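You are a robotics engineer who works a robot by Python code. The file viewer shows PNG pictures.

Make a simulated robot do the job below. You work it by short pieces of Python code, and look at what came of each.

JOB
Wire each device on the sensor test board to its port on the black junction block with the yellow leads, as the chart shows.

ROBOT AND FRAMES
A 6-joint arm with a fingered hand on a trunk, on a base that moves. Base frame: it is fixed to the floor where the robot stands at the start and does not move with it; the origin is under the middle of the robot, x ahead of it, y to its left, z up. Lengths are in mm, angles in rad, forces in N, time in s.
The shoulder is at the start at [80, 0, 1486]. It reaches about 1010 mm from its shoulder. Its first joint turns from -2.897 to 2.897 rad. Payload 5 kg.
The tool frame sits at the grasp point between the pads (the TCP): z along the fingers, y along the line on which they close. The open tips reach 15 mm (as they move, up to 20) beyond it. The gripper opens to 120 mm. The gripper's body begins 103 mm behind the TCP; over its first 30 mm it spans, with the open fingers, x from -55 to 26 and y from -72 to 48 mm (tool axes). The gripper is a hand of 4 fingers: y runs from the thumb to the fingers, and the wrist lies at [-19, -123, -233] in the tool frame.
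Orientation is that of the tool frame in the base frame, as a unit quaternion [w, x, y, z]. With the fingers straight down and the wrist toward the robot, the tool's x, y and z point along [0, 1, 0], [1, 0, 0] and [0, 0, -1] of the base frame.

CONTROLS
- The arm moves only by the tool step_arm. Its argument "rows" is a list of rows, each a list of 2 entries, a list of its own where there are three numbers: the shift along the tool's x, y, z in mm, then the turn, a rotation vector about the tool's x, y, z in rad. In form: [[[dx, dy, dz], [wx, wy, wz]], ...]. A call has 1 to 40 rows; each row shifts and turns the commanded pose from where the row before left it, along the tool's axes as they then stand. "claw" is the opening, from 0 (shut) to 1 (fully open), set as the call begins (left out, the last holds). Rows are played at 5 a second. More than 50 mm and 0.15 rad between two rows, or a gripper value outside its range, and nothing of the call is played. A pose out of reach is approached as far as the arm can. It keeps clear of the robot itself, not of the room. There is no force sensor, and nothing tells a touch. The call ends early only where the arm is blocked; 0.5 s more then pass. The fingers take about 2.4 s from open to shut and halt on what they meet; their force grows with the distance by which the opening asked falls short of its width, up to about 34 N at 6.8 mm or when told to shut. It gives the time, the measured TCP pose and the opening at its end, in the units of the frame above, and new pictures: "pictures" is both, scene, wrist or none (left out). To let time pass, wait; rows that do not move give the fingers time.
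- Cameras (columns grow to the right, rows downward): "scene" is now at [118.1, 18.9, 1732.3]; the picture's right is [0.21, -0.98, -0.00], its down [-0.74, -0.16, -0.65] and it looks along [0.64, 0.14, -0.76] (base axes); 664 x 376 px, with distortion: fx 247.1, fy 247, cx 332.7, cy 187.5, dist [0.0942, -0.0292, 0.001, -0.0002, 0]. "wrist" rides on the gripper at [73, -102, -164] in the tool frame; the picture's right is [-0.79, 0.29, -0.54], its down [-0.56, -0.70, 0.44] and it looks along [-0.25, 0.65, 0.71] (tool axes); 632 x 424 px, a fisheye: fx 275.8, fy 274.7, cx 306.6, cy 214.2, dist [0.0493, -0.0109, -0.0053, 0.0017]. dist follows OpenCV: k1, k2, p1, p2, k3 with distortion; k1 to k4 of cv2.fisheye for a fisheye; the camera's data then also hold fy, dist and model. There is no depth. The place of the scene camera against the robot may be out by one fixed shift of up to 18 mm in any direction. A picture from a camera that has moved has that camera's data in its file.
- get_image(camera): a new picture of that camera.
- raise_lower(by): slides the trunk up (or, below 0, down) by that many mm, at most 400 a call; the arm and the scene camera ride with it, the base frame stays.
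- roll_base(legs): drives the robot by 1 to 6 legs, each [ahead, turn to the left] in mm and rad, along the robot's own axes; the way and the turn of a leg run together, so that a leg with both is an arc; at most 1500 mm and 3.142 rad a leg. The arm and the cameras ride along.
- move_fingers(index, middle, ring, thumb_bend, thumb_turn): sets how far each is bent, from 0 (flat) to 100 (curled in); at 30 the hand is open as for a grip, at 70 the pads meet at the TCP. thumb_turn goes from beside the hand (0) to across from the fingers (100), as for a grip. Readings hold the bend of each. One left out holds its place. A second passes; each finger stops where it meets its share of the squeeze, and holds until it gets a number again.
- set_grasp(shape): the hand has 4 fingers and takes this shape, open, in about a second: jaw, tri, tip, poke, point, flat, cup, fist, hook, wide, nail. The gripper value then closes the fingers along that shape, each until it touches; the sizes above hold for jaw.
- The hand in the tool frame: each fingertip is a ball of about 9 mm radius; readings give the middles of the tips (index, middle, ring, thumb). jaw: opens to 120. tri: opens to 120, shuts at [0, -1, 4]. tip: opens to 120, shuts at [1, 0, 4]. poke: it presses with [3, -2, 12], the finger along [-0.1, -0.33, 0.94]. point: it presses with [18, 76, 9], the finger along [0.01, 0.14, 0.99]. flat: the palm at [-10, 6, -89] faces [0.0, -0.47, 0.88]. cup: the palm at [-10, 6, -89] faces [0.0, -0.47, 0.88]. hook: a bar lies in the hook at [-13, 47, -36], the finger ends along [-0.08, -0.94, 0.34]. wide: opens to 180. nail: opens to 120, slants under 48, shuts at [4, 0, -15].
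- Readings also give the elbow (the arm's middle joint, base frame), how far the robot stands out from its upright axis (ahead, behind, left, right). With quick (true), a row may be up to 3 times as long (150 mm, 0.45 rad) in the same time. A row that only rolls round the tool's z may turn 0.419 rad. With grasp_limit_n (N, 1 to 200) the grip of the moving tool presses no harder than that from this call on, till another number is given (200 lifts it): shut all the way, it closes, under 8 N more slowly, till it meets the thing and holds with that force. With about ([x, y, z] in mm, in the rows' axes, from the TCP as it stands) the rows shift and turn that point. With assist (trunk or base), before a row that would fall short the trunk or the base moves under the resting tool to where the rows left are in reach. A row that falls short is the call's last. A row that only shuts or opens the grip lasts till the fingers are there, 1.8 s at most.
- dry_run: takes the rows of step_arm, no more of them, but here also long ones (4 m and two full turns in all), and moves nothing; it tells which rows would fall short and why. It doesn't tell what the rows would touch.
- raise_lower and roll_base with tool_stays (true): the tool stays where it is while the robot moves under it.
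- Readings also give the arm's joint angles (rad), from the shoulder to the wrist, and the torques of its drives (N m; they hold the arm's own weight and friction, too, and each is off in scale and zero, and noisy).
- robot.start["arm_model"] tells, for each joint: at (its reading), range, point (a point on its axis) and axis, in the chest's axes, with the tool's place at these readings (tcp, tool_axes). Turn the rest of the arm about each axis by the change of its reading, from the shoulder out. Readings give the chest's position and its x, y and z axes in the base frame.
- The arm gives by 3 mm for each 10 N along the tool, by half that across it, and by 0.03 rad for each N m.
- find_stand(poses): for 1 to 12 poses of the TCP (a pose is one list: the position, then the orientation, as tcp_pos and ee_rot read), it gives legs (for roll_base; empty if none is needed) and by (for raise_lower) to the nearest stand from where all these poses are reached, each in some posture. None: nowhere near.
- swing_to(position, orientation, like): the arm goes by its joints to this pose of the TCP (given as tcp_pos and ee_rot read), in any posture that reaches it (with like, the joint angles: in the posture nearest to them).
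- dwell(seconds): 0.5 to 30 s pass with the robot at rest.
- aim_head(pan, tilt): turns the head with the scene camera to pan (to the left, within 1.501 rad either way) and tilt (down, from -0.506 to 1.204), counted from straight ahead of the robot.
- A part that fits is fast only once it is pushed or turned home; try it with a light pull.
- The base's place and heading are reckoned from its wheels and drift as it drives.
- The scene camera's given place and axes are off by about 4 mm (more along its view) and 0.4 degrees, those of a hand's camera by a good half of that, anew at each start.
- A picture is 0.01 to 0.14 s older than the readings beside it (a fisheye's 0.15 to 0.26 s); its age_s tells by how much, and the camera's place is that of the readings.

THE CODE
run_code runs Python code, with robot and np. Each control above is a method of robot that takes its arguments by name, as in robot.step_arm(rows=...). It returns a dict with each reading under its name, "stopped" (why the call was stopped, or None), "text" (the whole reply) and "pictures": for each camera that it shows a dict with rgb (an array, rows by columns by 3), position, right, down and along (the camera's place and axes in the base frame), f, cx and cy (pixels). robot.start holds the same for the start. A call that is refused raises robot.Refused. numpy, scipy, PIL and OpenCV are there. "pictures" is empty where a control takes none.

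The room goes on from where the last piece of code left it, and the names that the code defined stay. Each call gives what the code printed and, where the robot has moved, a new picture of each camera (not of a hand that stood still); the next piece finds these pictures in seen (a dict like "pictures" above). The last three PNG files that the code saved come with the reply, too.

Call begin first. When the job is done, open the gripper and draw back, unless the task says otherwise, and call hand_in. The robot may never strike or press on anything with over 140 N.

Request:
begin()

```text
The code runs in /workdir/runs/start0.
time_s: 0.0
tcp_pos: [521.0, -370.0, 1087.2]
ee_rot: [0.0, 0.707, 0.707, -0.001]
opening: 119.4
shape: jaw
bend: [30.0, 30.0, 30.0, 30.0, 97.0]
fingertips: [[7.9, 68.0, 4.1], [-14.0, 69.4, 5.3], [-36.1, 69.6, 0.1], [0.3, -69.3, 2.1]]
joint angles: [0.883, 0.454, 0.0, 1.794, 0.494, -1.775, -0.661]
joint torques: [2.7, 17.75, 2.26, 7.77, 1.53, 1.62, -0.09]
elbow: [216.1, -163.4, 1134.0]
trunk travel left (down, up): [-765.0, 75.0]
robot x, y, heading: [-2.3, 1.1, -0.004]
stands out: [614.0, 296.0, 338.0, 443.0]
chest position: [-0.5, -0.7, 1485.7]
chest axes: [[1.0, 0.0, -0.0001], [0.0, 1.0, 0.0001], [0.0001, -0.0001, 1.0]]
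head pan, tilt: [0.215, 0.864]
at 0 s; pictures: scene, wrist
```

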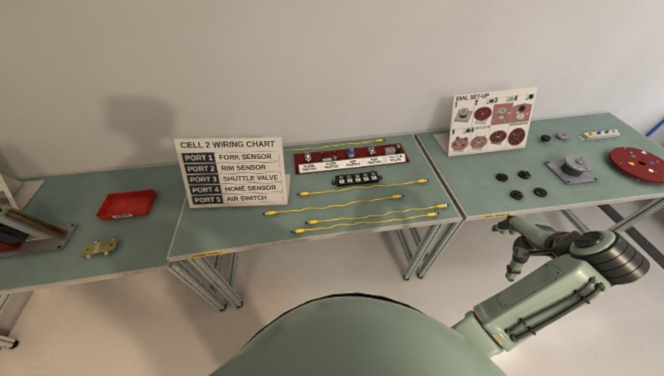

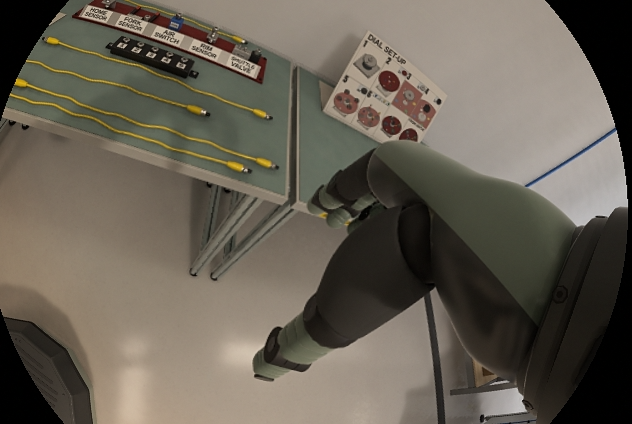

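```python
import numpy as np, cv2, json, os
from PIL import Image
s=robot.start
for k,v in s.items():
    if k!='pictures': print(k, v if k!='text' else '')
for c,p in s['pictures'].items():
    print(c,{k:v for k,v in p.items() if k!='rgb'})
print(os.listdir('.'))
im=s['pictures']['scene']['rgb']
Image.fromarray(im[120:250,160:480]).resize((1280,520),Image.LANCZOS).save('a.png')
im=s['pictures']['wrist']['rgb']
Image.fromarray(im[0:200,0:320]).resize((1280,800),Image.LANCZOS).save('b.png')
```

```text
stopped None
text 
time_s 0.0
tcp_pos [521.0, -370.0, 1087.2]
ee_rot [0.0, 0.707, 0.707, -0.001]
opening 119.4
shape jaw
bend [30.0, 30.0, 30.0, 30.0, 97.0]
fingertips [[7.9, 68.0, 4.1], [-14.0, 69.4, 5.3], [-36.1, 69.6, 0.1], [0.3, -69.3, 2.1]]
joint angles [0.883, 0.454, 0.0, 1.794, 0.494, -1.775, -0.661]
joint torques [2.7, 17.75, 2.26, 7.77, 1.53, 1.62, -0.09]
elbow [216.1, -163.4, 1134.0]
trunk travel left (down, up) [-765.0, 75.0]
robot x, y, heading [-2.3, 1.1, -0.004]
stands out [614.0, 296.0, 338.0, 443.0]
chest position [-0.5, -0.7, 1485.7]
chest axes [[1.0, 0.0, -0.0001], [0.0, 1.0, 0.0001], [0.0001, -0.0001, 1.0]]
head pan, tilt [0.215, 0.864]
arm_model {'at': [0.88314, 0.45448, 0.0, 1.79367, 0.49463, -1.77483, -0.66218], 'range': [[-2.86234, 2.86234], [-1.15192, 2.16421], [0.0, 0.0], [0.03491, 2.56563], [-2.86234, 2.86234], [-2.00713, 2.00713], [-3.00197, 3.00197]], 'point': [[79.9, 0.2, 105.1], [79.9, 0.2, 0.1], [113.9, -41.2, -109.7], [215.4, -164.8, -348.7], [284.6, -249.0, -310.7], [398.9, -388.2, -165.9], [441.1, -388.2, -221.8]], 'axis': [[0.0001, -0.0001, -1.0], [-0.7727, -0.6347, 0.0], [0.0, 0.0, 0.0], [-0.7727, -0.6347, 0.0], [0.4946, -0.6021, 0.6267], [-0.4913, -0.7886, -0.3699], [0.6019, -0.0004, -0.7986]], 'slides': [False, False, False, False, False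, False, False], 'tcp': [521.9, -368.9, -398.8], 'tool_axes': [[0.0004, 1.0, -0.0002], [1.0, -0.0004, 0.0001], [0.0001, -0.0002, -1.0]]}
scene {'position': array([ 118.1,   18.9, 1732.3]), 'right': array([ 2.131e-01, -9.770e-01, -1.000e-04]), 'down': array([-0.7425, -0.1619, -0.65  ]), 'along': array([ 0.635 ,  0.1386, -0.7599]), 'f': 247.1, 'cx': 332.7, 'cy': 187.5, 'fy': 247.0, 'dist': array([ 0.0942, -0.0292,  0.001 , -0.0002,  0.    ]), 'model': 'radial', 'age_s': 0.033}
wrist {'position': array([ 420.9, -296.3, 1252.3]), 'right': array([ 0.2863, -0.7898,  0.5424]), 'down': array([-0.7015, -0.5585, -0.4428]), 'along': array([ 0.6527, -0.2537, -0.7139]), 'f': 275.8, 'cx': 306.6, 'cy': 214.2, 'fy': 274.7, 'dist': array([ 0.0493, -0.0109, -0.0053,  0.0017]), 'model': 'fisheye', 'age_s': 0.176}
['now.json', '.link', '.new', '.mark', '.shown', 'printed.txt', 'pics']
at 0 s; pictures: a.png, b.png
```

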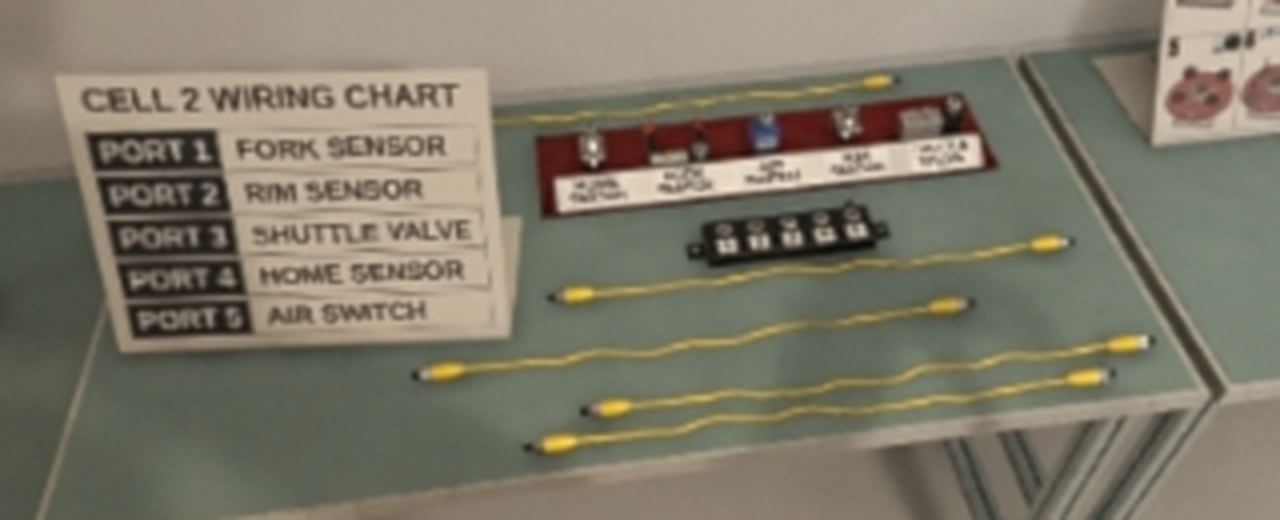

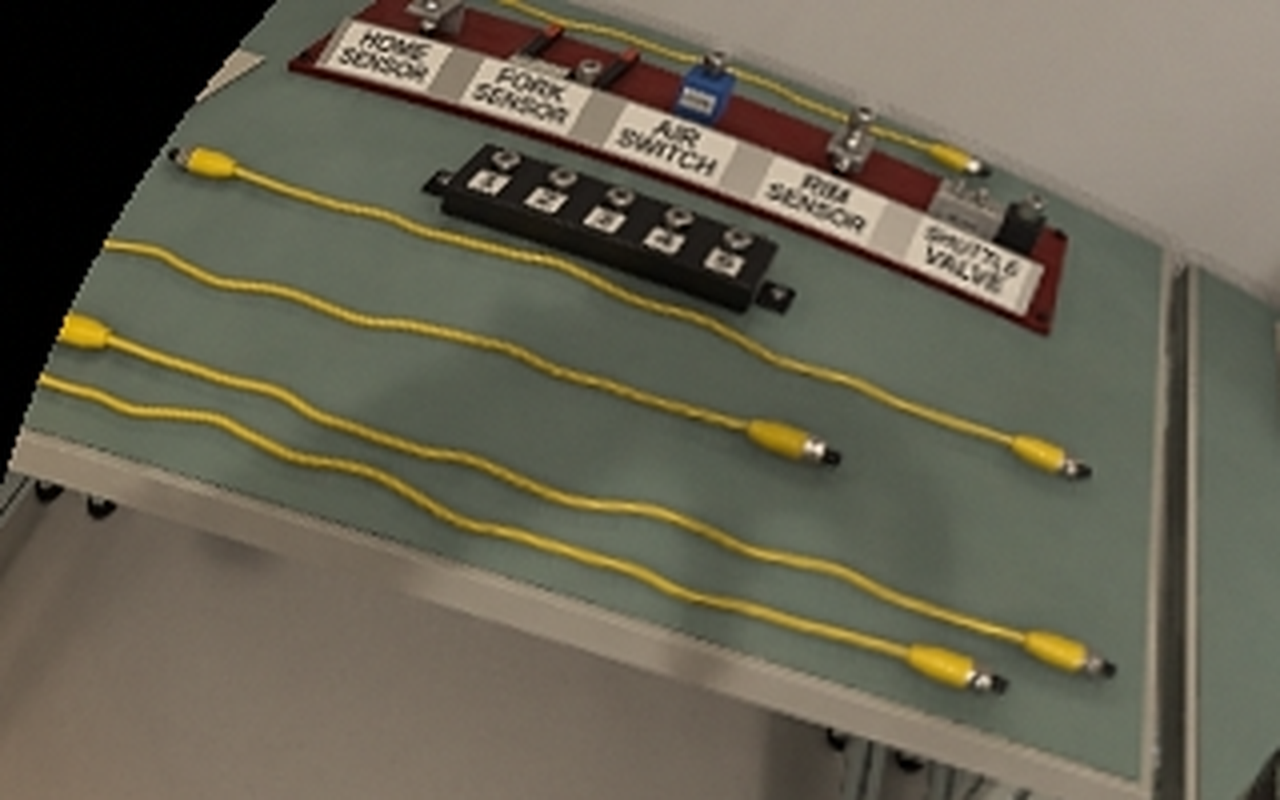

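```python
lib = r'''
import numpy as np, cv2, json, os, time
from PIL import Image
from scipy.spatial.transform import Rotation as Rot
np.set_printoptions(precision=3, suppress=True, linewidth=160)
def camR(p): 
    M=np.array([p['right'],p['down'],p['along']],float).T
    u,_,vt=np.linalg.svd(M); return u@vt
def Kof(p): return np.array([[p['f'],0,p['cx']],[0,p.get('fy',p['f']),p['cy']],[0,0,1.]])
def ray(p,uv):
    pts=np.array(uv,float).reshape(-1,1,2)
    if p['model']=='fisheye':
        n=cv2.fisheye.undistortPoints(pts,Kof(p),np.array(p['dist'],float))
    else:
        n=cv2.undistortPointsIter(pts,Kof(p),np.array(p['dist'],float),None,None,(3,50,1e-9))
    n=n.reshape(-1,2); d=np.c_[n,np.ones(len(n))]@camR(p).T
    d/=np.linalg.norm(d,axis=1)[:,None]
    return d[0] if np.ndim(uv)==1 else d
def proj(p,X):
    X=np.array(X,float); one=X.ndim==1
    c=(X.reshape(-1,3)-p['position'])@camR(p)
    if p['model']=='fisheye':
        r=np.hypot(c[:,0],c[:,1]); th=np.arctan2(r,c[:,2]); k=p['dist']
        td=th*(1+k[0]*th**2+k[1]*th**4+k[2]*th**6+k[3]*th**8)
        s=td/np.maximum(r,1e-9)
        uv=np.c_[p['f']*c[:,0]*s+p['cx'],p['fy']*c[:,1]*s+p['cy']]
    else:
        uv=cv2.projectPoints(c.reshape(-1,1,3),np.zeros(3),np.zeros(3),Kof(p),np.array(p['dist'],float))[0].reshape(-1,2)
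    return uv[0] if one else uv
def onz(p,uv,z):
    d=ray(p,uv); o=np.array(p['position'],float)
    if d.ndim==1: return o+d*(z-o[2])/d[2]
    return o+d*((z-o[2])/d[:,2])[:,None]
def tri(obs):
    A=np.zeros((3,3));b=np.zeros(3)
    for p,uv in obs:
        d=ray(p,uv);M=np.eye(3)-np.outer(d,d);A+=M;b+=M@p['position']
    X=np.linalg.solve(A,b)
    return X,[float(np.round(np.linalg.norm(proj(p,X)-uv),2)) for p,uv in obs]
def q2R(q): return Rot.from_quat([q[1],q[2],q[3],q[0]]).as_matrix()
def R2q(R):
    q=Rot.from_matrix(R).as_quat(); return [float(q[3]),float(q[0]),float(q[1]),float(q[2])]
def crop(p,x0,y0,x1,y1,s,name,marks=None,grid=0,gam=1.0):
    im=p['rgb'] if isinstance(p,dict) else p
    x0=max(0,int(x0));y0=max(0,int(y0));x1=min(im.shape[1],int(x1));y1=min(im.shape[0],int(y1))
    c=cv2.resize(np.ascontiguousarray(im[y0:y1,x0:x1]),None,fx=s,fy=s,interpolation=cv2.INTER_CUBIC)
    if gam!=1: c=(255*(c/255.)**gam).astype(np.uint8)
    if grid:
        for x in range((x0//grid+1)*grid,x1,grid):
            X=int((x-x0+.5)*s); cv2.line(c,(X,0),(X,8),(0,255,255),1); cv2.putText(c,str(x),(X-12,20),0,.4,(0,255,255),1)
        for y in range((y0//grid+1)*grid,y1,grid):
            Y=int((y-y0+.5)*s); cv2.line(c,(0,Y),(8,Y),(0,255,255),1); cv2.putText(c,str(y),(10,Y+4),0,.4,(0,255,255),1)
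    if marks is not None:
        for m in marks:
            cv2.drawMarker(c,(int((m[0]-x0+.5)*s),int((m[1]-y0+.5)*s)),(255,0,255),cv2.MARKER_CROSS,9,1)
    if name: Image.fromarray(c).save(name)
    return c
'''
open('lib.py','w').write(lib); exec(lib)
S=s['pictures']['scene'];W=s['pictures']['wrist']
f=lambda x,y:(160+x/4-.5,120+y/4-.5); g=lambda x,y:(x/4-.5,y/4-.5)
for n,a,b in [('p1',(725,229),(505,158)),('p5',(853,215),(737,237)),('A',(1047,243),(1040,453)),('B',(947,305),(778,440)),('C',(1127,344),(1056,650)),('D',(1087,378),(941,665)),('Al',(577,294),(210,163)),('E',(878,81),(952,157)),('corner',(997,168),(1047,333)),('cornerl',(542,218),(290,68)),('valve',(953,100),(1036,203))]:
    print(n,tri([(S,f(*a)),(W,g(*b))]))
```

```text
p1 (array([918.348, 156.007, 855.834]), [1.18, 2.36])
p5 (array([978.707,   8.231, 853.356]), [0.91, 1.8])
A (array([1011.574, -227.574,  823.664]), [0.75, 1.38])
B (array([ 876.741, -113.195,  830.909]), [1.42, 2.96])
C (array([ 870.876, -310.144,  825.208]), [1.03, 2.03])
D (array([ 810.05 , -265.   ,  828.789]), [1.21, 2.54])
Al (array([796.865, 306.82 , 835.724]), [1.46, 2.87])
E (array([1267.595,    3.927,  834.442]), [0.83, 1.37])
corner (array([1138.531, -167.191,  821.708]), [0.41, 0.71])
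cornerl (array([912.774, 387.709, 828.842]), [1.11, 2.05])
valve (array([1198.353,  -96.349,  874.799]), [0.59, 0.99])
at 0 s; pictures: none, as the robot has not moved
```

```python
for n,uv in [('FL',(167,258)),('FR',(461,217)),('BR',(414,135)),('chartL',(190,208)),('chartR',(288,204))]:
    print(n,onz(S,uv,822))
def ortho(p,c,ang,w,h,res,z,name=None):
    # picture right = -y' , up = x'
    ex=np.array([np.cos(ang),np.sin(ang),0]);ey=np.array([-np.sin(ang),np.cos(ang),0])
    u=(np.arange(int(w/res))-w/res/2)*res; v=(np.arange(int(h/res))-h/res/2)*res
    U,V=np.meshgrid(u,v)
    X=np.array([c[0],c[1],z])-U[...,None]*ey-V[...,None]*ex
    uv=proj(p,X.reshape(-1,3)).reshape(U.shape+(2,)).astype(np.float32)
    im=cv2.remap(p['rgb'],uv[...,0],uv[...,1],cv2.INTER_CUBIC)
    if name: Image.fromarray(im).save(name)
    return im
ortho(S,(900,200),0,1600,1400,1.5,822,'a.png')
print([m for m in dir(robot) if not m.startswith('_')])
```

```text
FL [403.644 721.676 822.   ]
FR [ 833.468 -390.665  822.   ]
BR [1374.008 -192.511  822.   ]
chartL [628.709 774.935 822.   ]
chartR [738.337 363.367 822.   ]
['Refused', 'start']
at 0 s; pictures: a.png
```

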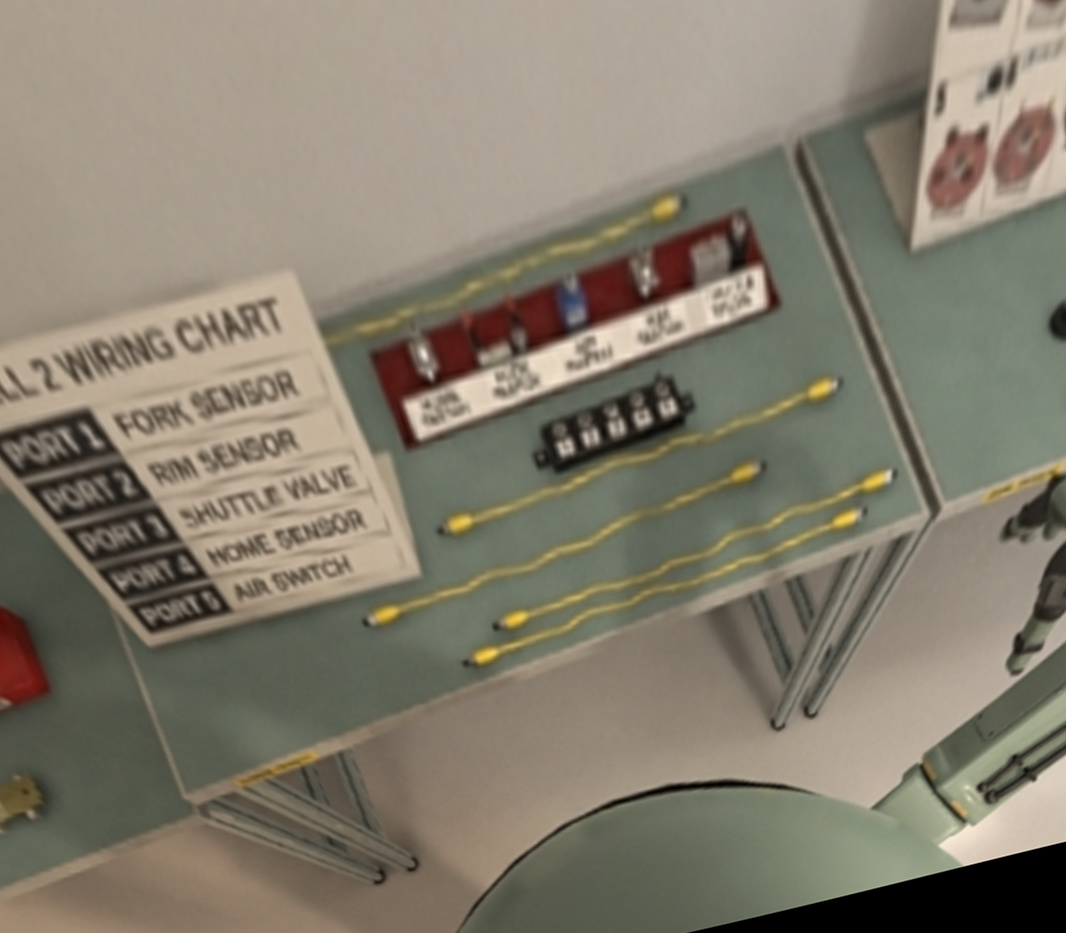

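```python
lib2 = r'''
ST={'r':robot.start} if 'ST' not in globals() else ST
def upd(r,show=True):
    ST['r']=r
    if r.get('stopped'): print('STOPPED:',r['stopped'])
    return r
def pose():
    r=ST['r']; return np.array(r['tcp_pos'],float), q2R(r['ee_rot'])
def info(r=None):
    r=r or ST['r']
    print({k:r[k] for k in ['time_s','tcp_pos','ee_rot','opening','bend','joint angles','elbow','robot x, y, heading','chest position'] if k in r})
'''
open('lib2.py','w').write(lib2); exec(lib2)
r=upd(robot.roll_base(legs=[[0,-0.486],[305,0],[0,0.855]])); print(r['text'])
r=upd(robot.aim_head(pan=0,tilt=0.9))
```

```text
time_s: 6.3
tcp_pos: [885.0, -313.0, 1086.5]
ee_rot: [0.0, 0.571, 0.821, -0.001]
opening: 119.8
shape: jaw
bend: [30.0, 30.0, 30.0, 30.0, 97.0]
fingertips: [[7.9, 68.0, 4.1], [-14.0, 69.4, 5.3], [-36.1, 69.6, 0.1], [0.3, -69.3, 2.1]]
joint angles: [0.883, 0.454, 0.0, 1.792, 0.494, -1.773, -0.663]
joint torques: [2.96, 17.42, 2.21, 7.33, 1.63, 1.59, -0.13]
elbow: [528.9, -226.3, 1138.8]
trunk travel left (down, up): [-765.0, 75.0]
robot x, y, heading: [272.7, -145.6, 0.355]
stands out: [614.0, 296.0, 338.0, 443.0]
chest position: [268.9, -147.3, 1485.4]
chest axes: [[0.938, 0.3465, -0.0002], [-0.3465, 0.938, 0.0001], [0.0002, 0.0, 1.0]]
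head pan, tilt: [0.215, 0.864]
at 7 s; pictures: scene, wrist
```

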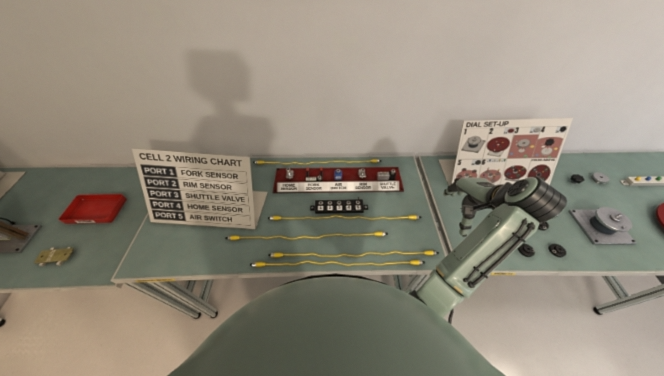

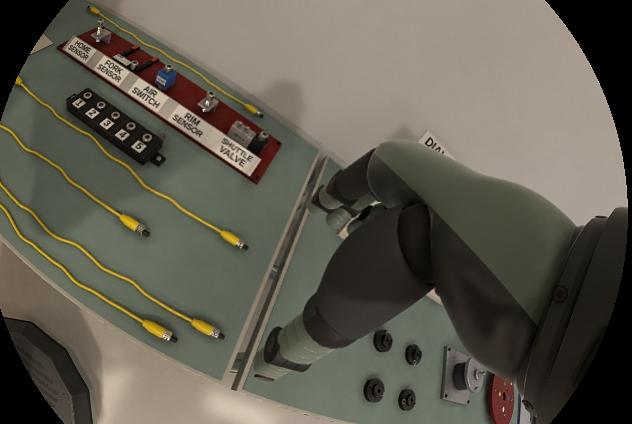

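```python
lib3 = r'''
TH=0.355; TO=np.array([269.,-147.,0]); TR=Rot.from_euler('z',TH).as_matrix()
def toT(X): return (np.array(X,float)-TO)@TR
def toB(X): return np.array(X,float)@TR.T+TO
def camT(p):
    q=dict(p); q['position']=toT(p['position'])
    for k in ['right','down','along']: q[k]=np.array(p[k],float)@TR
    return q
def pose(r=None):
    r=r or ST['r']; return toT(r['tcp_pos']), TR.T@q2R(r['ee_rot'])
PIC={} if 'PIC' not in globals() else PIC
def upd(r):
    if 'tcp_pos' in r: ST['r']=r
    if r.get('stopped'): print('STOPPED:',r['stopped'])
    for c,p in (r.get('pictures') or {}).items():
        q=camT(p); q['tcp'],q['R']=pose(); PIC[c]=q
    return r
def snap(c='wrist'):
    r=robot.get_image(camera=c); upd(r); return PIC[c]
def info(r=None):
    r=r or ST['r']; P,R=pose(r)
    print('t',r['time_s'],'P',P,'x',R[:,0],'y',R[:,1],'z',R[:,2],'open',r['opening'],'bend',r['bend'],'q',r['joint angles'],'chest z',r['chest position'][2])
R0=np.array([[0,1,0],[1,0,0],[0,0,-1.]]).T
def rot(ax,deg):
    v={'x':[1,0,0],'y':[0,1,0],'z':[0,0,1]}[ax] if isinstance(ax,str) else ax
    v=np.array(v,float); return Rot.from_rotvec(v/np.linalg.norm(v)*np.radians(deg)).as_matrix()
def mkrows(P0,Ra,way,step=30,astep=0.12):
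    rows=[];P=np.array(P0,float);R=Ra.copy()
    for P1,R1 in way:
        P1=np.array(P1,float); R1=R.copy() if R1 is None else R1
        rv=Rot.from_matrix(R.T@R1).as_rotvec()
        n=max(1,int(np.ceil(max(np.linalg.norm(P1-P)/step,np.linalg.norm(rv)/astep)-1e-6)))
        d=(P1-P)/n; dR=Rot.from_rotvec(rv/n).as_matrix()
        for i in range(n):
            rows.append([[float(v) for v in R.T@d],[float(v) for v in rv/n]]); R=R@dR
        P=P1
    return rows
ZR=[[0,0,0],[0,0,0]]
def play(rows,claw=None,pictures=None,**kw):
    for i in range(0,len(rows),40):
        a=dict(rows=rows[i:i+40],**kw)
        if claw is not None and i==0: a['claw']=claw
        if pictures and i+40>=len(rows): a['pictures']=pictures
        r=upd(robot.step_arm(**a))
        if r.get('stopped'): print(r['text'][:400]); break
    return r
def go(P,R=None,step=30,astep=0.12,**kw):
    P0,Ra=pose(); return play(mkrows(P0,Ra,[(P,R)],step,astep),**kw)
def path(way,step=30,astep=0.12,**kw):
    P0,Ra=pose(); return play(mkrows(P0,Ra,way,step,astep),**kw)
def rel(d,step=10,**kw):
    P0,Ra=pose(); return go(P0+np.array(d,float),None,step,**kw)
def dry(way):
    P0,Ra=pose(); return robot.dry_run(rows=mkrows(P0,Ra,way,1000,1.0))['text']
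AM=robot.start['arm_model']; Q0=np.array(AM['at']); QR=np.array(AM['range'])
AP=np.array(AM['point']); AX=np.array(AM['axis'])
def fk(q):
    R=np.eye(3);t=np.zeros(3);pts=[];axs=[]
    for i in range(7):
        pts.append(R@AP[i]+t);axs.append(R@AX[i])
        if i==2: continue
        Ri=Rot.from_rotvec(AX[i]/np.linalg.norm(AX[i])*(q[i]-Q0[i])).as_matrix()
        t=R@(AP[i]-Ri@AP[i])+t; R=R@Ri
    return R@np.array(AM['tcp'])+t, R@np.array(AM['tool_axes']).T, np.array(pts), np.array(axs)
def chest(r=None):
    r=r or ST['r']; return toT(r['chest position']), TR.T@np.array(r['chest axes']).T
def ik(P,R,q0=None,ch=None,it=60):
    c,C=ch or chest(); Pc=C.T@(np.array(P,float)-c); Rc=C.T@R
    q=np.array(q0 if q0 is not None else ST['r']['joint angles'],float)
    for k in range(it):
        p,Rr,pts,axs=fk(q)
        e=np.r_[(Pc-p)/300,Rot.from_matrix(Rc@Rr.T).as_rotvec()]
        if np.linalg.norm(e)<1e-3: break
        J=np.vstack([np.cross(axs,p-pts).T/300,axs.T])
        dq=J.T@np.linalg.solve(J@J.T+1e-3*np.eye(6),e)
        dq*=min(1,0.4/max(1e-9,np.abs(dq).max()))
        q=np.clip(q+dq,QR[:,0],QR[:,1])
    return q,float(np.linalg.norm(e)),pts@C.T+c
'''
open('lib3.py','w').write(lib3); exec(lib3)
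S=snap('scene');W=snap('wrist')
info(); P,R=pose(); print(ik(P,R))
for n,uv in [('p1',(320,204)),('p5',(358,204))]: print(n,onz(S,uv,855))
for n,uv in [('FL',(112,279)),('FR',(440,271)),('BR',(413,156)),('A',(415,217)),('Al',(274,217)),('Bl',(233,238)),('El',(260,162)),('Er',(375,161))]: print(n,onz(S,uv,822))
print(dry([((720,-60,1000),R0)]))
```

```text
t 7.4 P [ 520.282 -371.297 1085.8  ] x [0.002 1.    0.   ] y [ 1.    -0.002  0.   ] z [ 0.  0. -1.] open 119.8 bend [30.0, 30.0, 30.0, 30.0, 97.0] q [0.883, 0.454, 0.0, 1.792, 0.494, -1.773, -0.663] chest z 1485.4
(array([ 0.885,  0.455,  0.   ,  1.791,  0.495, -1.773, -0.665]), 6.202694293383436e-06, array([[  79.583,   -0.307, 1590.5  ],
       [  79.577,   -0.293, 1485.5  ],
       [ 113.41 ,  -41.835, 1375.704],
       [ 214.406, -165.86 , 1136.716],
       [ 283.321, -250.432, 1174.426],
       [ 397.288, -390.421, 1318.747],
       [ 439.483, -390.493, 1262.844]]))
p1 [717.286  52.442 855.   ]
p5 [ 716.93 -110.06  855.  ]
FL [432.231 762.752 822.   ]
FR [ 447.119 -389.687  822.   ]
BR [1038.86  -415.665  822.   ]
A [ 673.317 -350.028  822.   ]
Al [674.164 247.59  822.   ]
Bl [579.11  393.866 822.   ]
El [998.393 364.242 822.   ]
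Er [1004.749 -217.999  822.   ]
every row is in reach
fingertips at the last pose, as now bent (base frame): [[1025.0, 80.0, 996.0], [1034.0, 60.0, 995.0], [1042.0, 39.0, 1000.0], [900.0, 25.0, 998.0]]
at 7 s; pictures: scene, wrist
```

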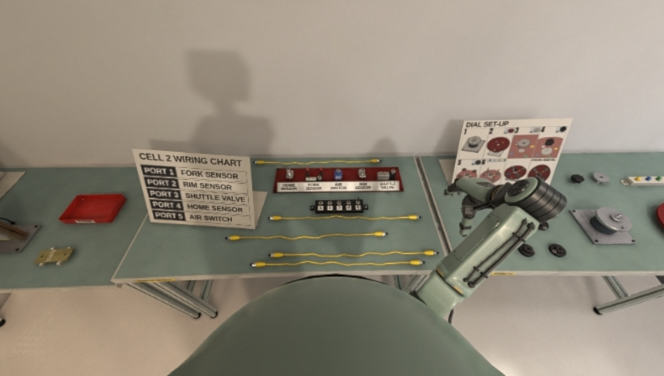

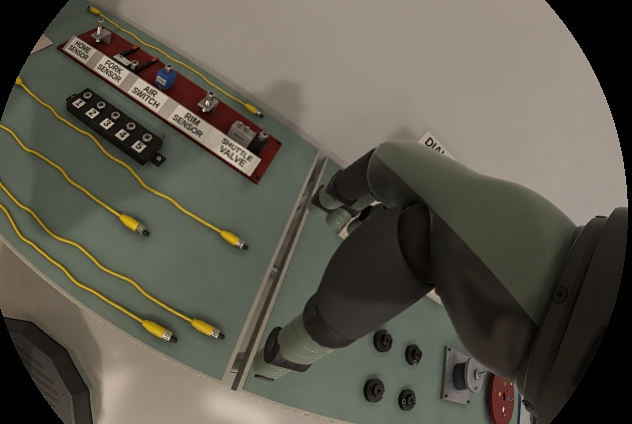

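```python
r=upd(robot.set_grasp(shape='tip')); print(r['fingertips'],r['bend'])
go((740,-150,1020),R0,step=40,pictures='both'); info()
V=[PIC['wrist']]
crop(PIC['wrist'],0,0,632,424,2,'a.png')
go((740,-110,935),R0,step=30,pictures='both'); info(); V.append(snap())
crop(PIC['wrist'],0,0,632,424,2,'b.png')
```

```text
[[0.1, 68.0, 3.3], [-10.3, -4.3, -54.2], [-32.8, -7.1, -61.1], [-0.6, -69.9, 1.8]] [31.0, 92.0, 92.0, 30.0, 97.0]
t 10.7 P [ 738.979 -148.736 1020.5  ] x [ 0.002  1.    -0.001] y [ 1.    -0.002 -0.002] z [-0.002 -0.001 -1.   ] open 112.3 bend [31.0, 93.0, 95.0, 30.0, 97.0] q [0.298, 0.525, 0.0, 1.461, 0.182, -1.365, -0.279] chest z 1486.0
t 12.8 P [ 741.96  -107.608  935.4  ] x [-0.005  1.    -0.001] y [ 1.     0.005 -0.002] z [-0.002 -0.001 -1.   ] open 112.3 bend [31.0, 93.0, 95.0, 30.0, 97.0] q [0.229, 0.456, 0.0, 1.318, 0.154, -1.147, -0.255] chest z 1486.0
at 13 s; pictures: scene, wrist, a.png, b.png
```

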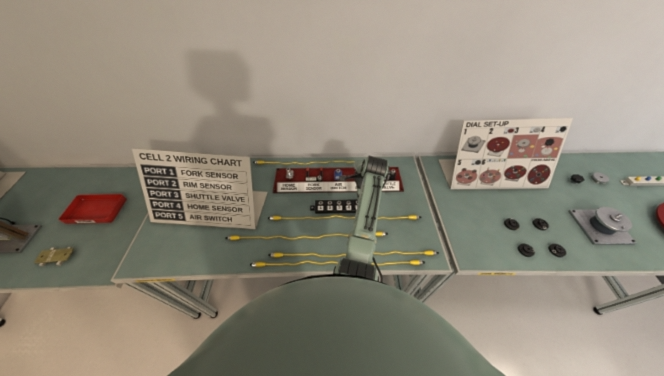

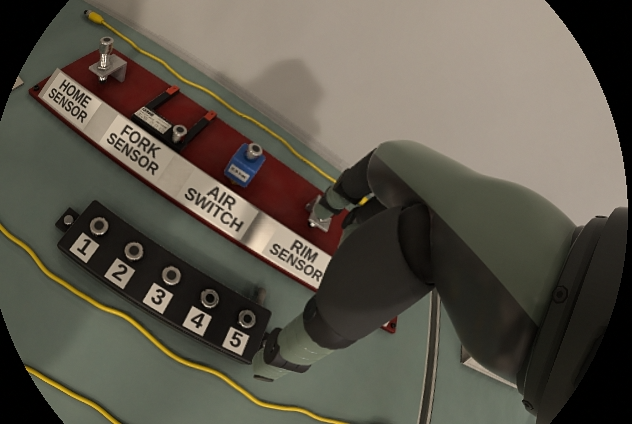

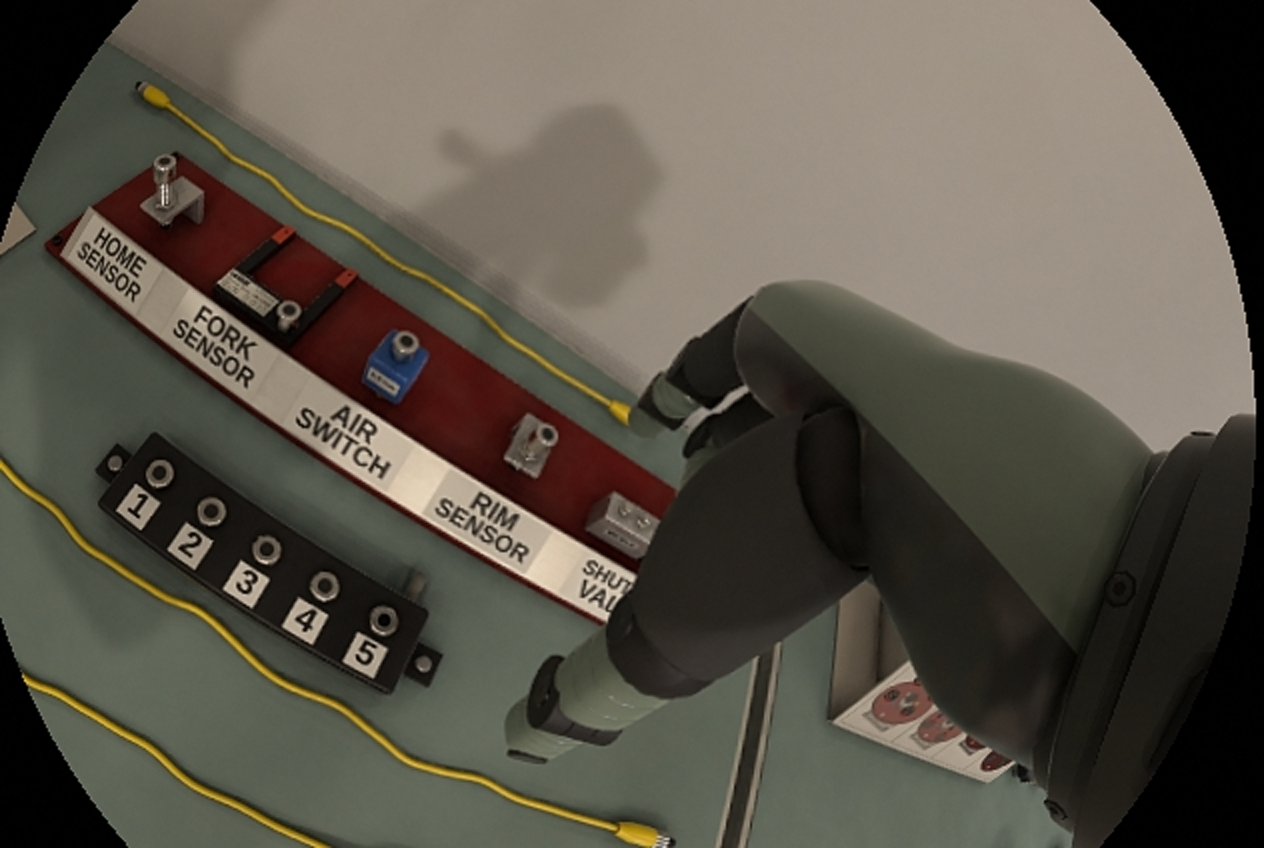

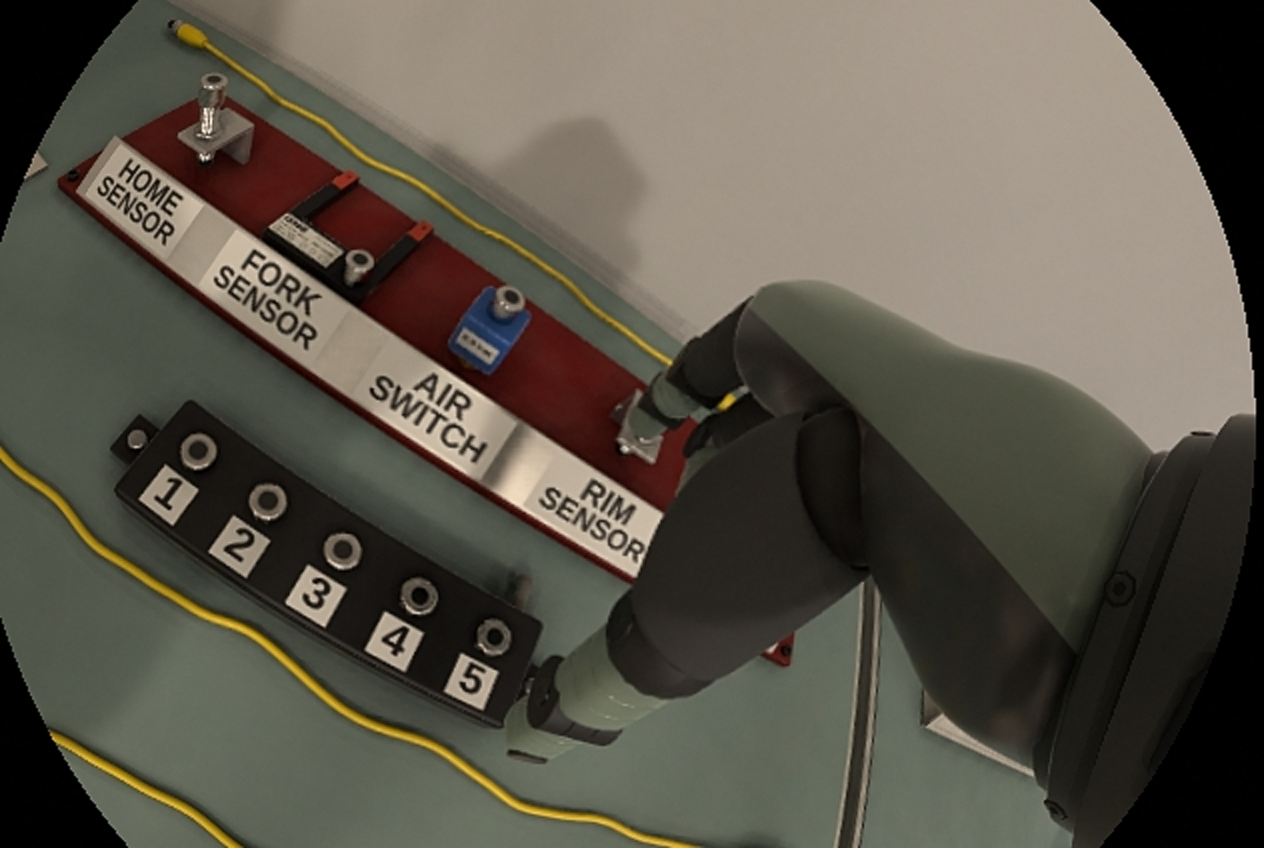

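```python
CAMP=np.array([73,-102,-164.])
for P,R in [((820,-250,980),R0),((820,-330,980),rot('z',-20)@R0),((680,-370,880),R0)]:
    go(P,R,step=30); info(); V.append(snap())
crop(V[2],0,0,632,424,2,'a.png');crop(V[3],0,0,632,424,2,'b.png')
uv=proj(V[4],(673,-350,830));print(uv)
crop(V[4],uv[0]-80,uv[1]-60,uv[0]+80,uv[1]+60,7,'c.png',grid=10)
```

```text
t 17.0 P [ 816.886 -252.165  980.4  ] x [-0.     1.     0.002] y [1.    0.    0.003] z [ 0.003  0.002 -1.   ] open 112.3 bend [31.0, 93.0, 95.0, 30.0, 97.0] q [0.415, 0.845, 0.0, 0.749, 0.297, -1.007, -0.497] chest z 1485.5
t 18.4 P [ 820.982 -329.725  979.3  ] x [0.346 0.938 0.   ] y [ 0.938 -0.346  0.   ] z [ 0.  0. -1.] open 112.3 bend [31.0, 93.0, 95.0, 30.0, 97.0] q [0.456, 0.963, 0.0, 0.508, 0.086, -0.831, -0.141] chest z 1485.1
t 20.2 P [ 679.085 -371.295  879.1  ] x [-0.008  1.    -0.005] y [1.    0.008 0.003] z [ 0.003 -0.005 -1.   ] open 112.3 bend [31.0, 93.0, 95.0, 30.0, 97.0] q [0.686, 0.667, 0.0, 0.789, 0.48, -0.981, -0.869] chest z 1485.7
[247.426 278.072]
at 21 s; pictures: scene, wrist, a.png, b.png, c.png
```

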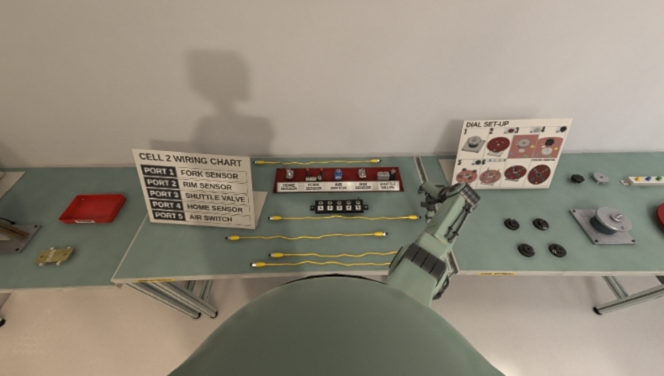

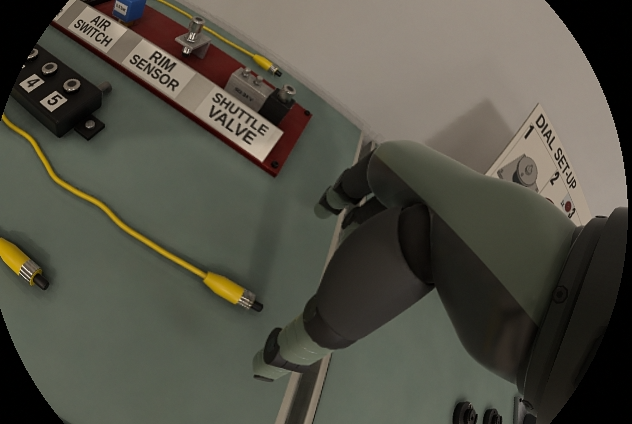

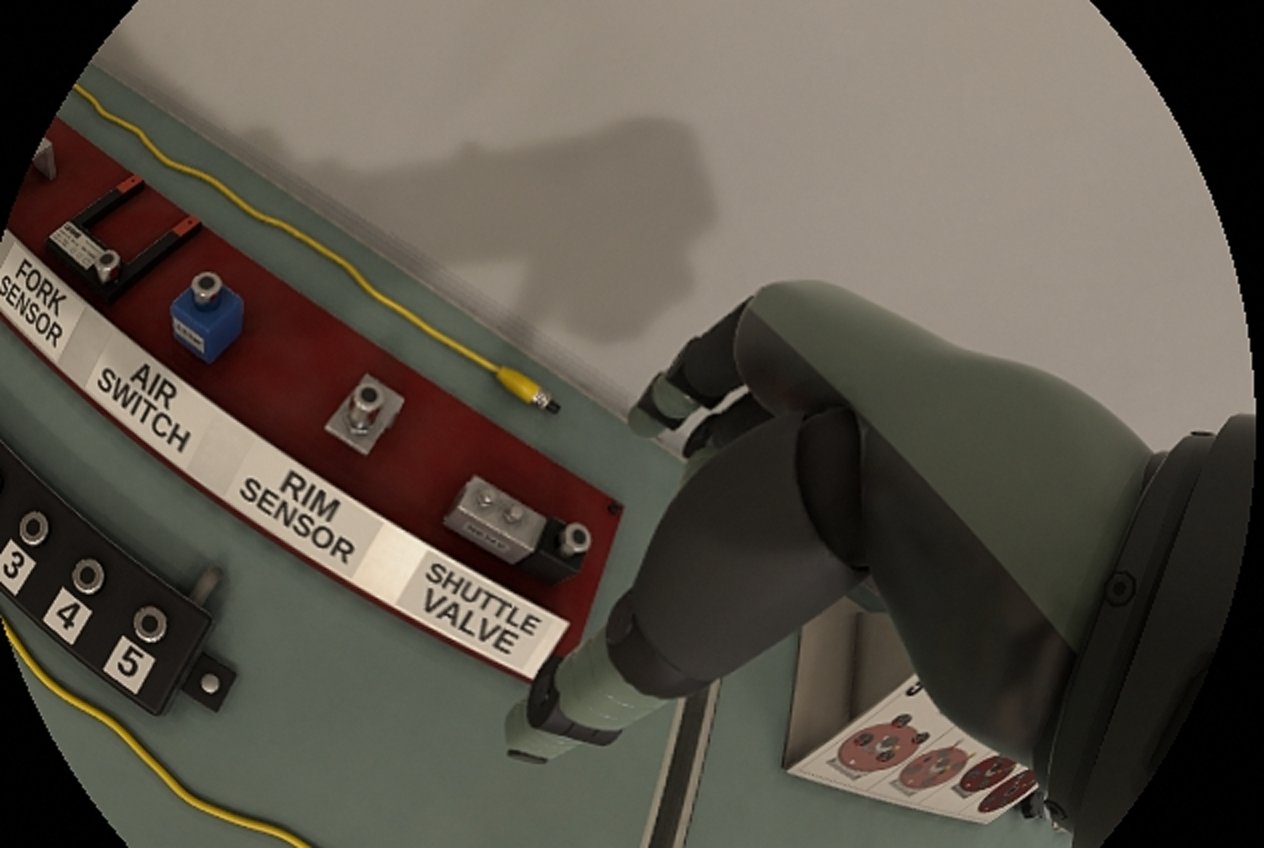

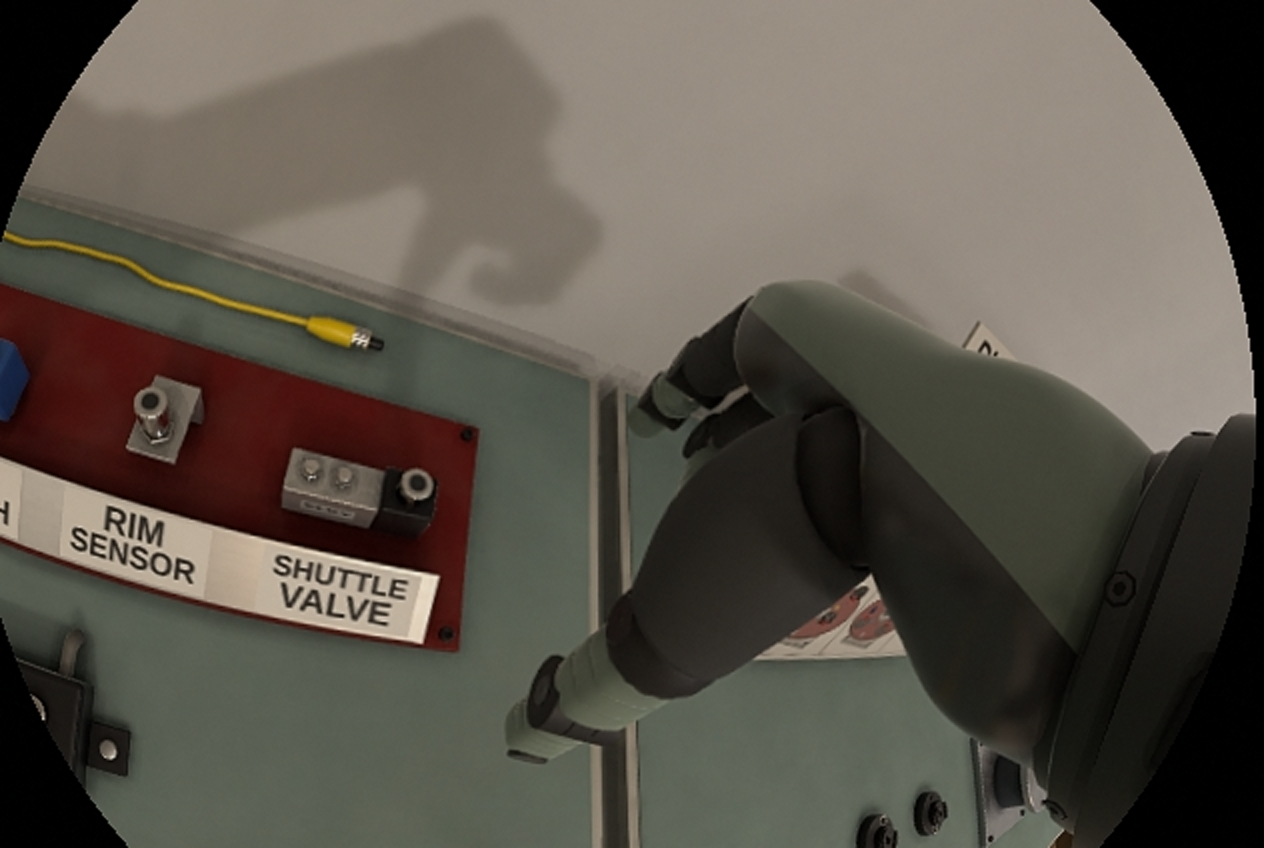

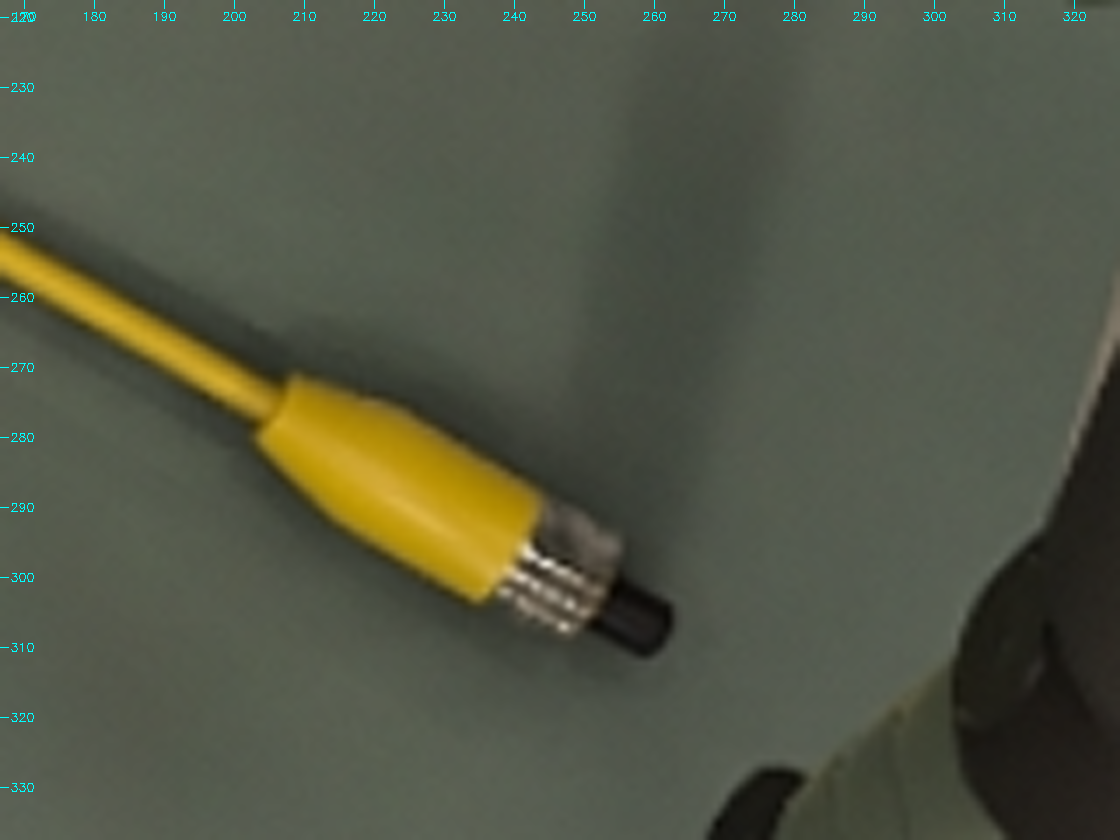

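```python
h=lambda x,y:(x/2-.25,y/2-.25)
obs0={'p1':{0:h(159,472),1:h(198,450)},'p2':{0:h(211,510),1:h(267,501)},'p3':{0:h(266,549),1:h(342,551),2:h(33,526)},
'p4':{0:h(324,585),1:h(419,596),2:h(88,576),4:(51,68)},'p5':{0:h(383,619),1:h(493,636),2:h(149,622),4:(72,84)},
'home':{0:h(164,162),1:h(213,80)},'fork':{0:h(289,310),1:h(359,261),2:h(108,261)},'air':{0:h(405,341),1:h(509,297),2:h(206,282)},
'rim':{0:h(547,433),2:h(367,394),3:h(150,401),4:(199,21)},'valve':{2:h(575,536),3:h(417,482),4:(290,89)}}
SK={}
for k,o in obs0.items():
    X,e=tri([(V[i],uv) for i,uv in o.items()]); SK[k]=X; print(k,X,e)
for v in V: print(v['R'].T@(v['position']-v['tcp']), (v['R'].T@camR(v)).ravel())
```

```text
p1 [705.641  45.258 872.957] [0.06, 0.08]
p2 [710.123  11.632 858.061] [0.25, 0.33]
p3 [712.664 -26.926 850.81 ] [0.84, 0.42, 0.69]
p4 [714.196 -67.368 849.716] [0.96, 0.55, 0.6, 1.31]
p5 [ 714.937 -106.843  850.765] [0.96, 0.63, 0.5, 0.53]
home [860.194 203.553 901.634] [0.45, 0.55]
fork [856.784  64.359 851.686] [0.56, 0.31, 0.76]
air [865.247 -22.778 890.361] [0.18, 0.22, 0.08]
rim [ 868.405 -136.671  890.861] [0.77, 1.56, 1.35, 1.67]
valve [ 872.211 -276.755  881.274] [1.87, 0.49, 2.1]
[  71.906 -101.502 -166.316] [-0.79  -0.559 -0.252  0.287 -0.7    0.654 -0.542  0.444  0.714]
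[  72.37  -101.397 -163.116] [-0.789 -0.561 -0.251  0.289 -0.699  0.654 -0.542  0.443  0.714]
[  73.265 -101.579 -164.468] [-0.79  -0.559 -0.252  0.288 -0.701  0.653 -0.541  0.443  0.715]
[  72.343 -101.398 -166.6  ] [-0.788 -0.562 -0.252  0.289 -0.699  0.653 -0.543  0.442  0.714]
[  70.314 -102.075 -166.498] [-0.79  -0.558 -0.254  0.287 -0.703  0.651 -0.541  0.441  0.716]
at 21 s; pictures: none, as the robot has not moved
```

```python
lib4 = r'''
if 'CMD' not in globals():
    CMD=list(pose())
LOG=[] if 'LOG' not in globals() else LOG
def play(rows,claw=None,pictures=None,**kw):
    for i in range(0,len(rows),40):
        a=dict(rows=rows[i:i+40],**kw)
        if claw is not None and i==0: a['claw']=float(claw)
        if pictures and i+40>=len(rows): a['pictures']=pictures
        r=robot.step_arm(**a)
        for d,w in a['rows']:
            CMD[0]=CMD[0]+CMD[1]@np.array(d,float); CMD[1]=CMD[1]@Rot.from_rotvec(w).as_matrix()
        upd(r)
        LOG.append((CMD[0].copy(),CMD[1].copy(),{k:v for k,v in r.items() if k!='pictures'}))
        P,R=pose()
        if r.get('stopped') or np.linalg.norm(P-CMD[0])>12:
            print('!!! off by',P-CMD[0],r['text'][:300]); raise RuntimeError('move fell short')
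    return r
def go(P,R=None,step=30,astep=0.12,**kw):
    return play(mkrows(CMD[0],CMD[1],[(P,R)],step,astep),**kw)
def path(way,step=30,astep=0.12,**kw):
    return play(mkrows(CMD[0],CMD[1],way,step,astep),**kw)
def rel(d,step=10,**kw):
    return go(CMD[0]+np.array(d,float),None,step,**kw)
def dry(way):
    return robot.dry_run(rows=mkrows(CMD[0],CMD[1],way,1000,1.0))['text']
def snap(c='wrist'):
    r=robot.get_image(camera=c); upd(r); p=PIC[c]; p['cmd']=(CMD[0].copy(),CMD[1].copy()); p['r']={k:v for k,v in ST['r'].items() if k!='pictures'}; return p
def err():
    P,R=pose(); return P-CMD[0], np.degrees(Rot.from_matrix(R@CMD[1].T).as_rotvec())
def fkT(r=None):
    r=r or ST['r']; c,C=chest(r); p,R,_,_=fk(np.array(r['joint angles'])); return C@p+c, C@R
'''
open('lib4.py','w').write(lib4); exec(lib4)
views=[((720,-250,1000),R0),((800,-150,990),rot('x',-25)@R0),((780,-60,980),rot('z',20)@R0),((800,20,980),rot('z',-15)@rot('x',-20)@R0),((820,100,990),rot('y',-15)@R0),((760,60,970),rot('x',25)@R0),((720,-40,950),rot('x',-35)@R0),((740,-170,950),rot('z',35)@rot('x',-20)@R0)]
print(dry(views))
```

```text
every row is in reach
fingertips at the last pose, as now bent (base frame): [[1064.0, 8.0, 949.0], [1017.0, -47.0, 1008.0], [1027.0, -60.0, 1025.0], [985.0, -105.0, 950.0]]
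at 23 s; pictures: scene, wrist
```

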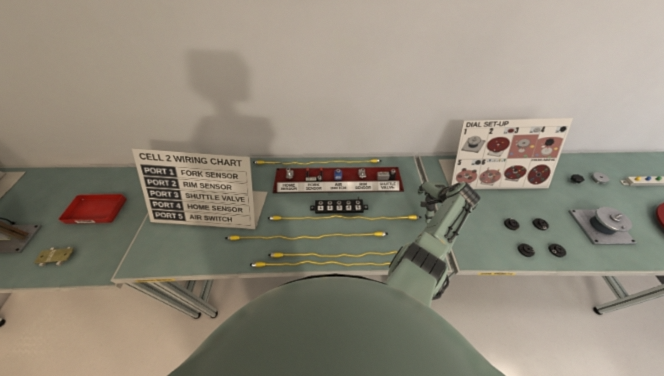

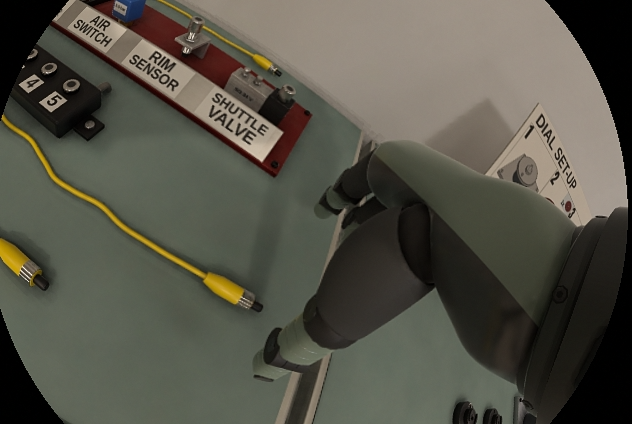

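```python
for P,R in views:
    go(P,R,step=30); robot.dwell(seconds=0.5); V.append(snap()); p=V[-1]
    pf,Rf=fkT()
    print(*err(), 'cam',CMD[1].T@(p['position']-CMD[0]),'fk',pf-CMD[0], 'chest',chest()[0])
Image.fromarray(np.vstack([np.hstack([V[5+2*i]['rgb'],V[6+2*i]['rgb']]) for i in range(2)])).save('a.png')
Image.fromarray(np.vstack([np.hstack([V[9+2*i]['rgb'],V[10+2*i]['rgb']]) for i in range(2)])).save('b.png')
```

```text
[5.803 0.991 1.3  ] [ 0.282  0.196 -0.39 ] cam [  72.196  -94.501 -166.3  ] fk [6.974 2.424 2.062] chest [   0.462    1.535 1486.3  ]
[6.521 1.928 2.5  ] [ 0.268  0.272 -0.481] cam [  72.517  -95.206 -168.428] fk [6.255 2.574 1.567] chest [  -0.761   -0.038 1485.7  ]
[6.382 0.874 3.1  ] [ 0.243  0.08  -0.242] cam [  72.579  -96.216 -168.5  ] fk [5.562 0.924 2.275] chest [  -0.67     0.782 1485.1  ]
[5.216 1.026 1.6  ] [ 0.273  0.213 -0.453] cam [  73.112  -97.102 -166.231] fk [4.365 2.213 2.432] chest [  -0.111    1.427 1486.3  ]
[3.863 1.246 3.6  ] [-0.059  0.24  -0.228] cam [  74.476  -93.594 -166.704] fk [4.726 1.243 4.164] chest [  -0.934   -0.507 1486.3  ]
[ 2.456 -0.406  0.6  ] [ 0.277 -0.12  -0.091] cam [  73.656  -98.926 -166.137] fk [ 3.121 -0.824  2.596] chest [  -0.653   -0.611 1486.2  ]
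[4.504 2.107 2.3  ] [ 0.486  0.367 -0.499] cam [  70.085  -97.895 -168.344] fk [2.367 1.143 2.496] chest [  -0.959   -0.285 1486.3  ]
[4.113 0.59  2.   ] [-0.036  0.135 -0.21 ] cam [  68.486  -97.928 -165.718] fk [ 3.836 -0.58   1.359] chest [  -1.292    1.119 1485.1  ]
at 46 s; pictures: scene, wrist, a.png, b.png
```

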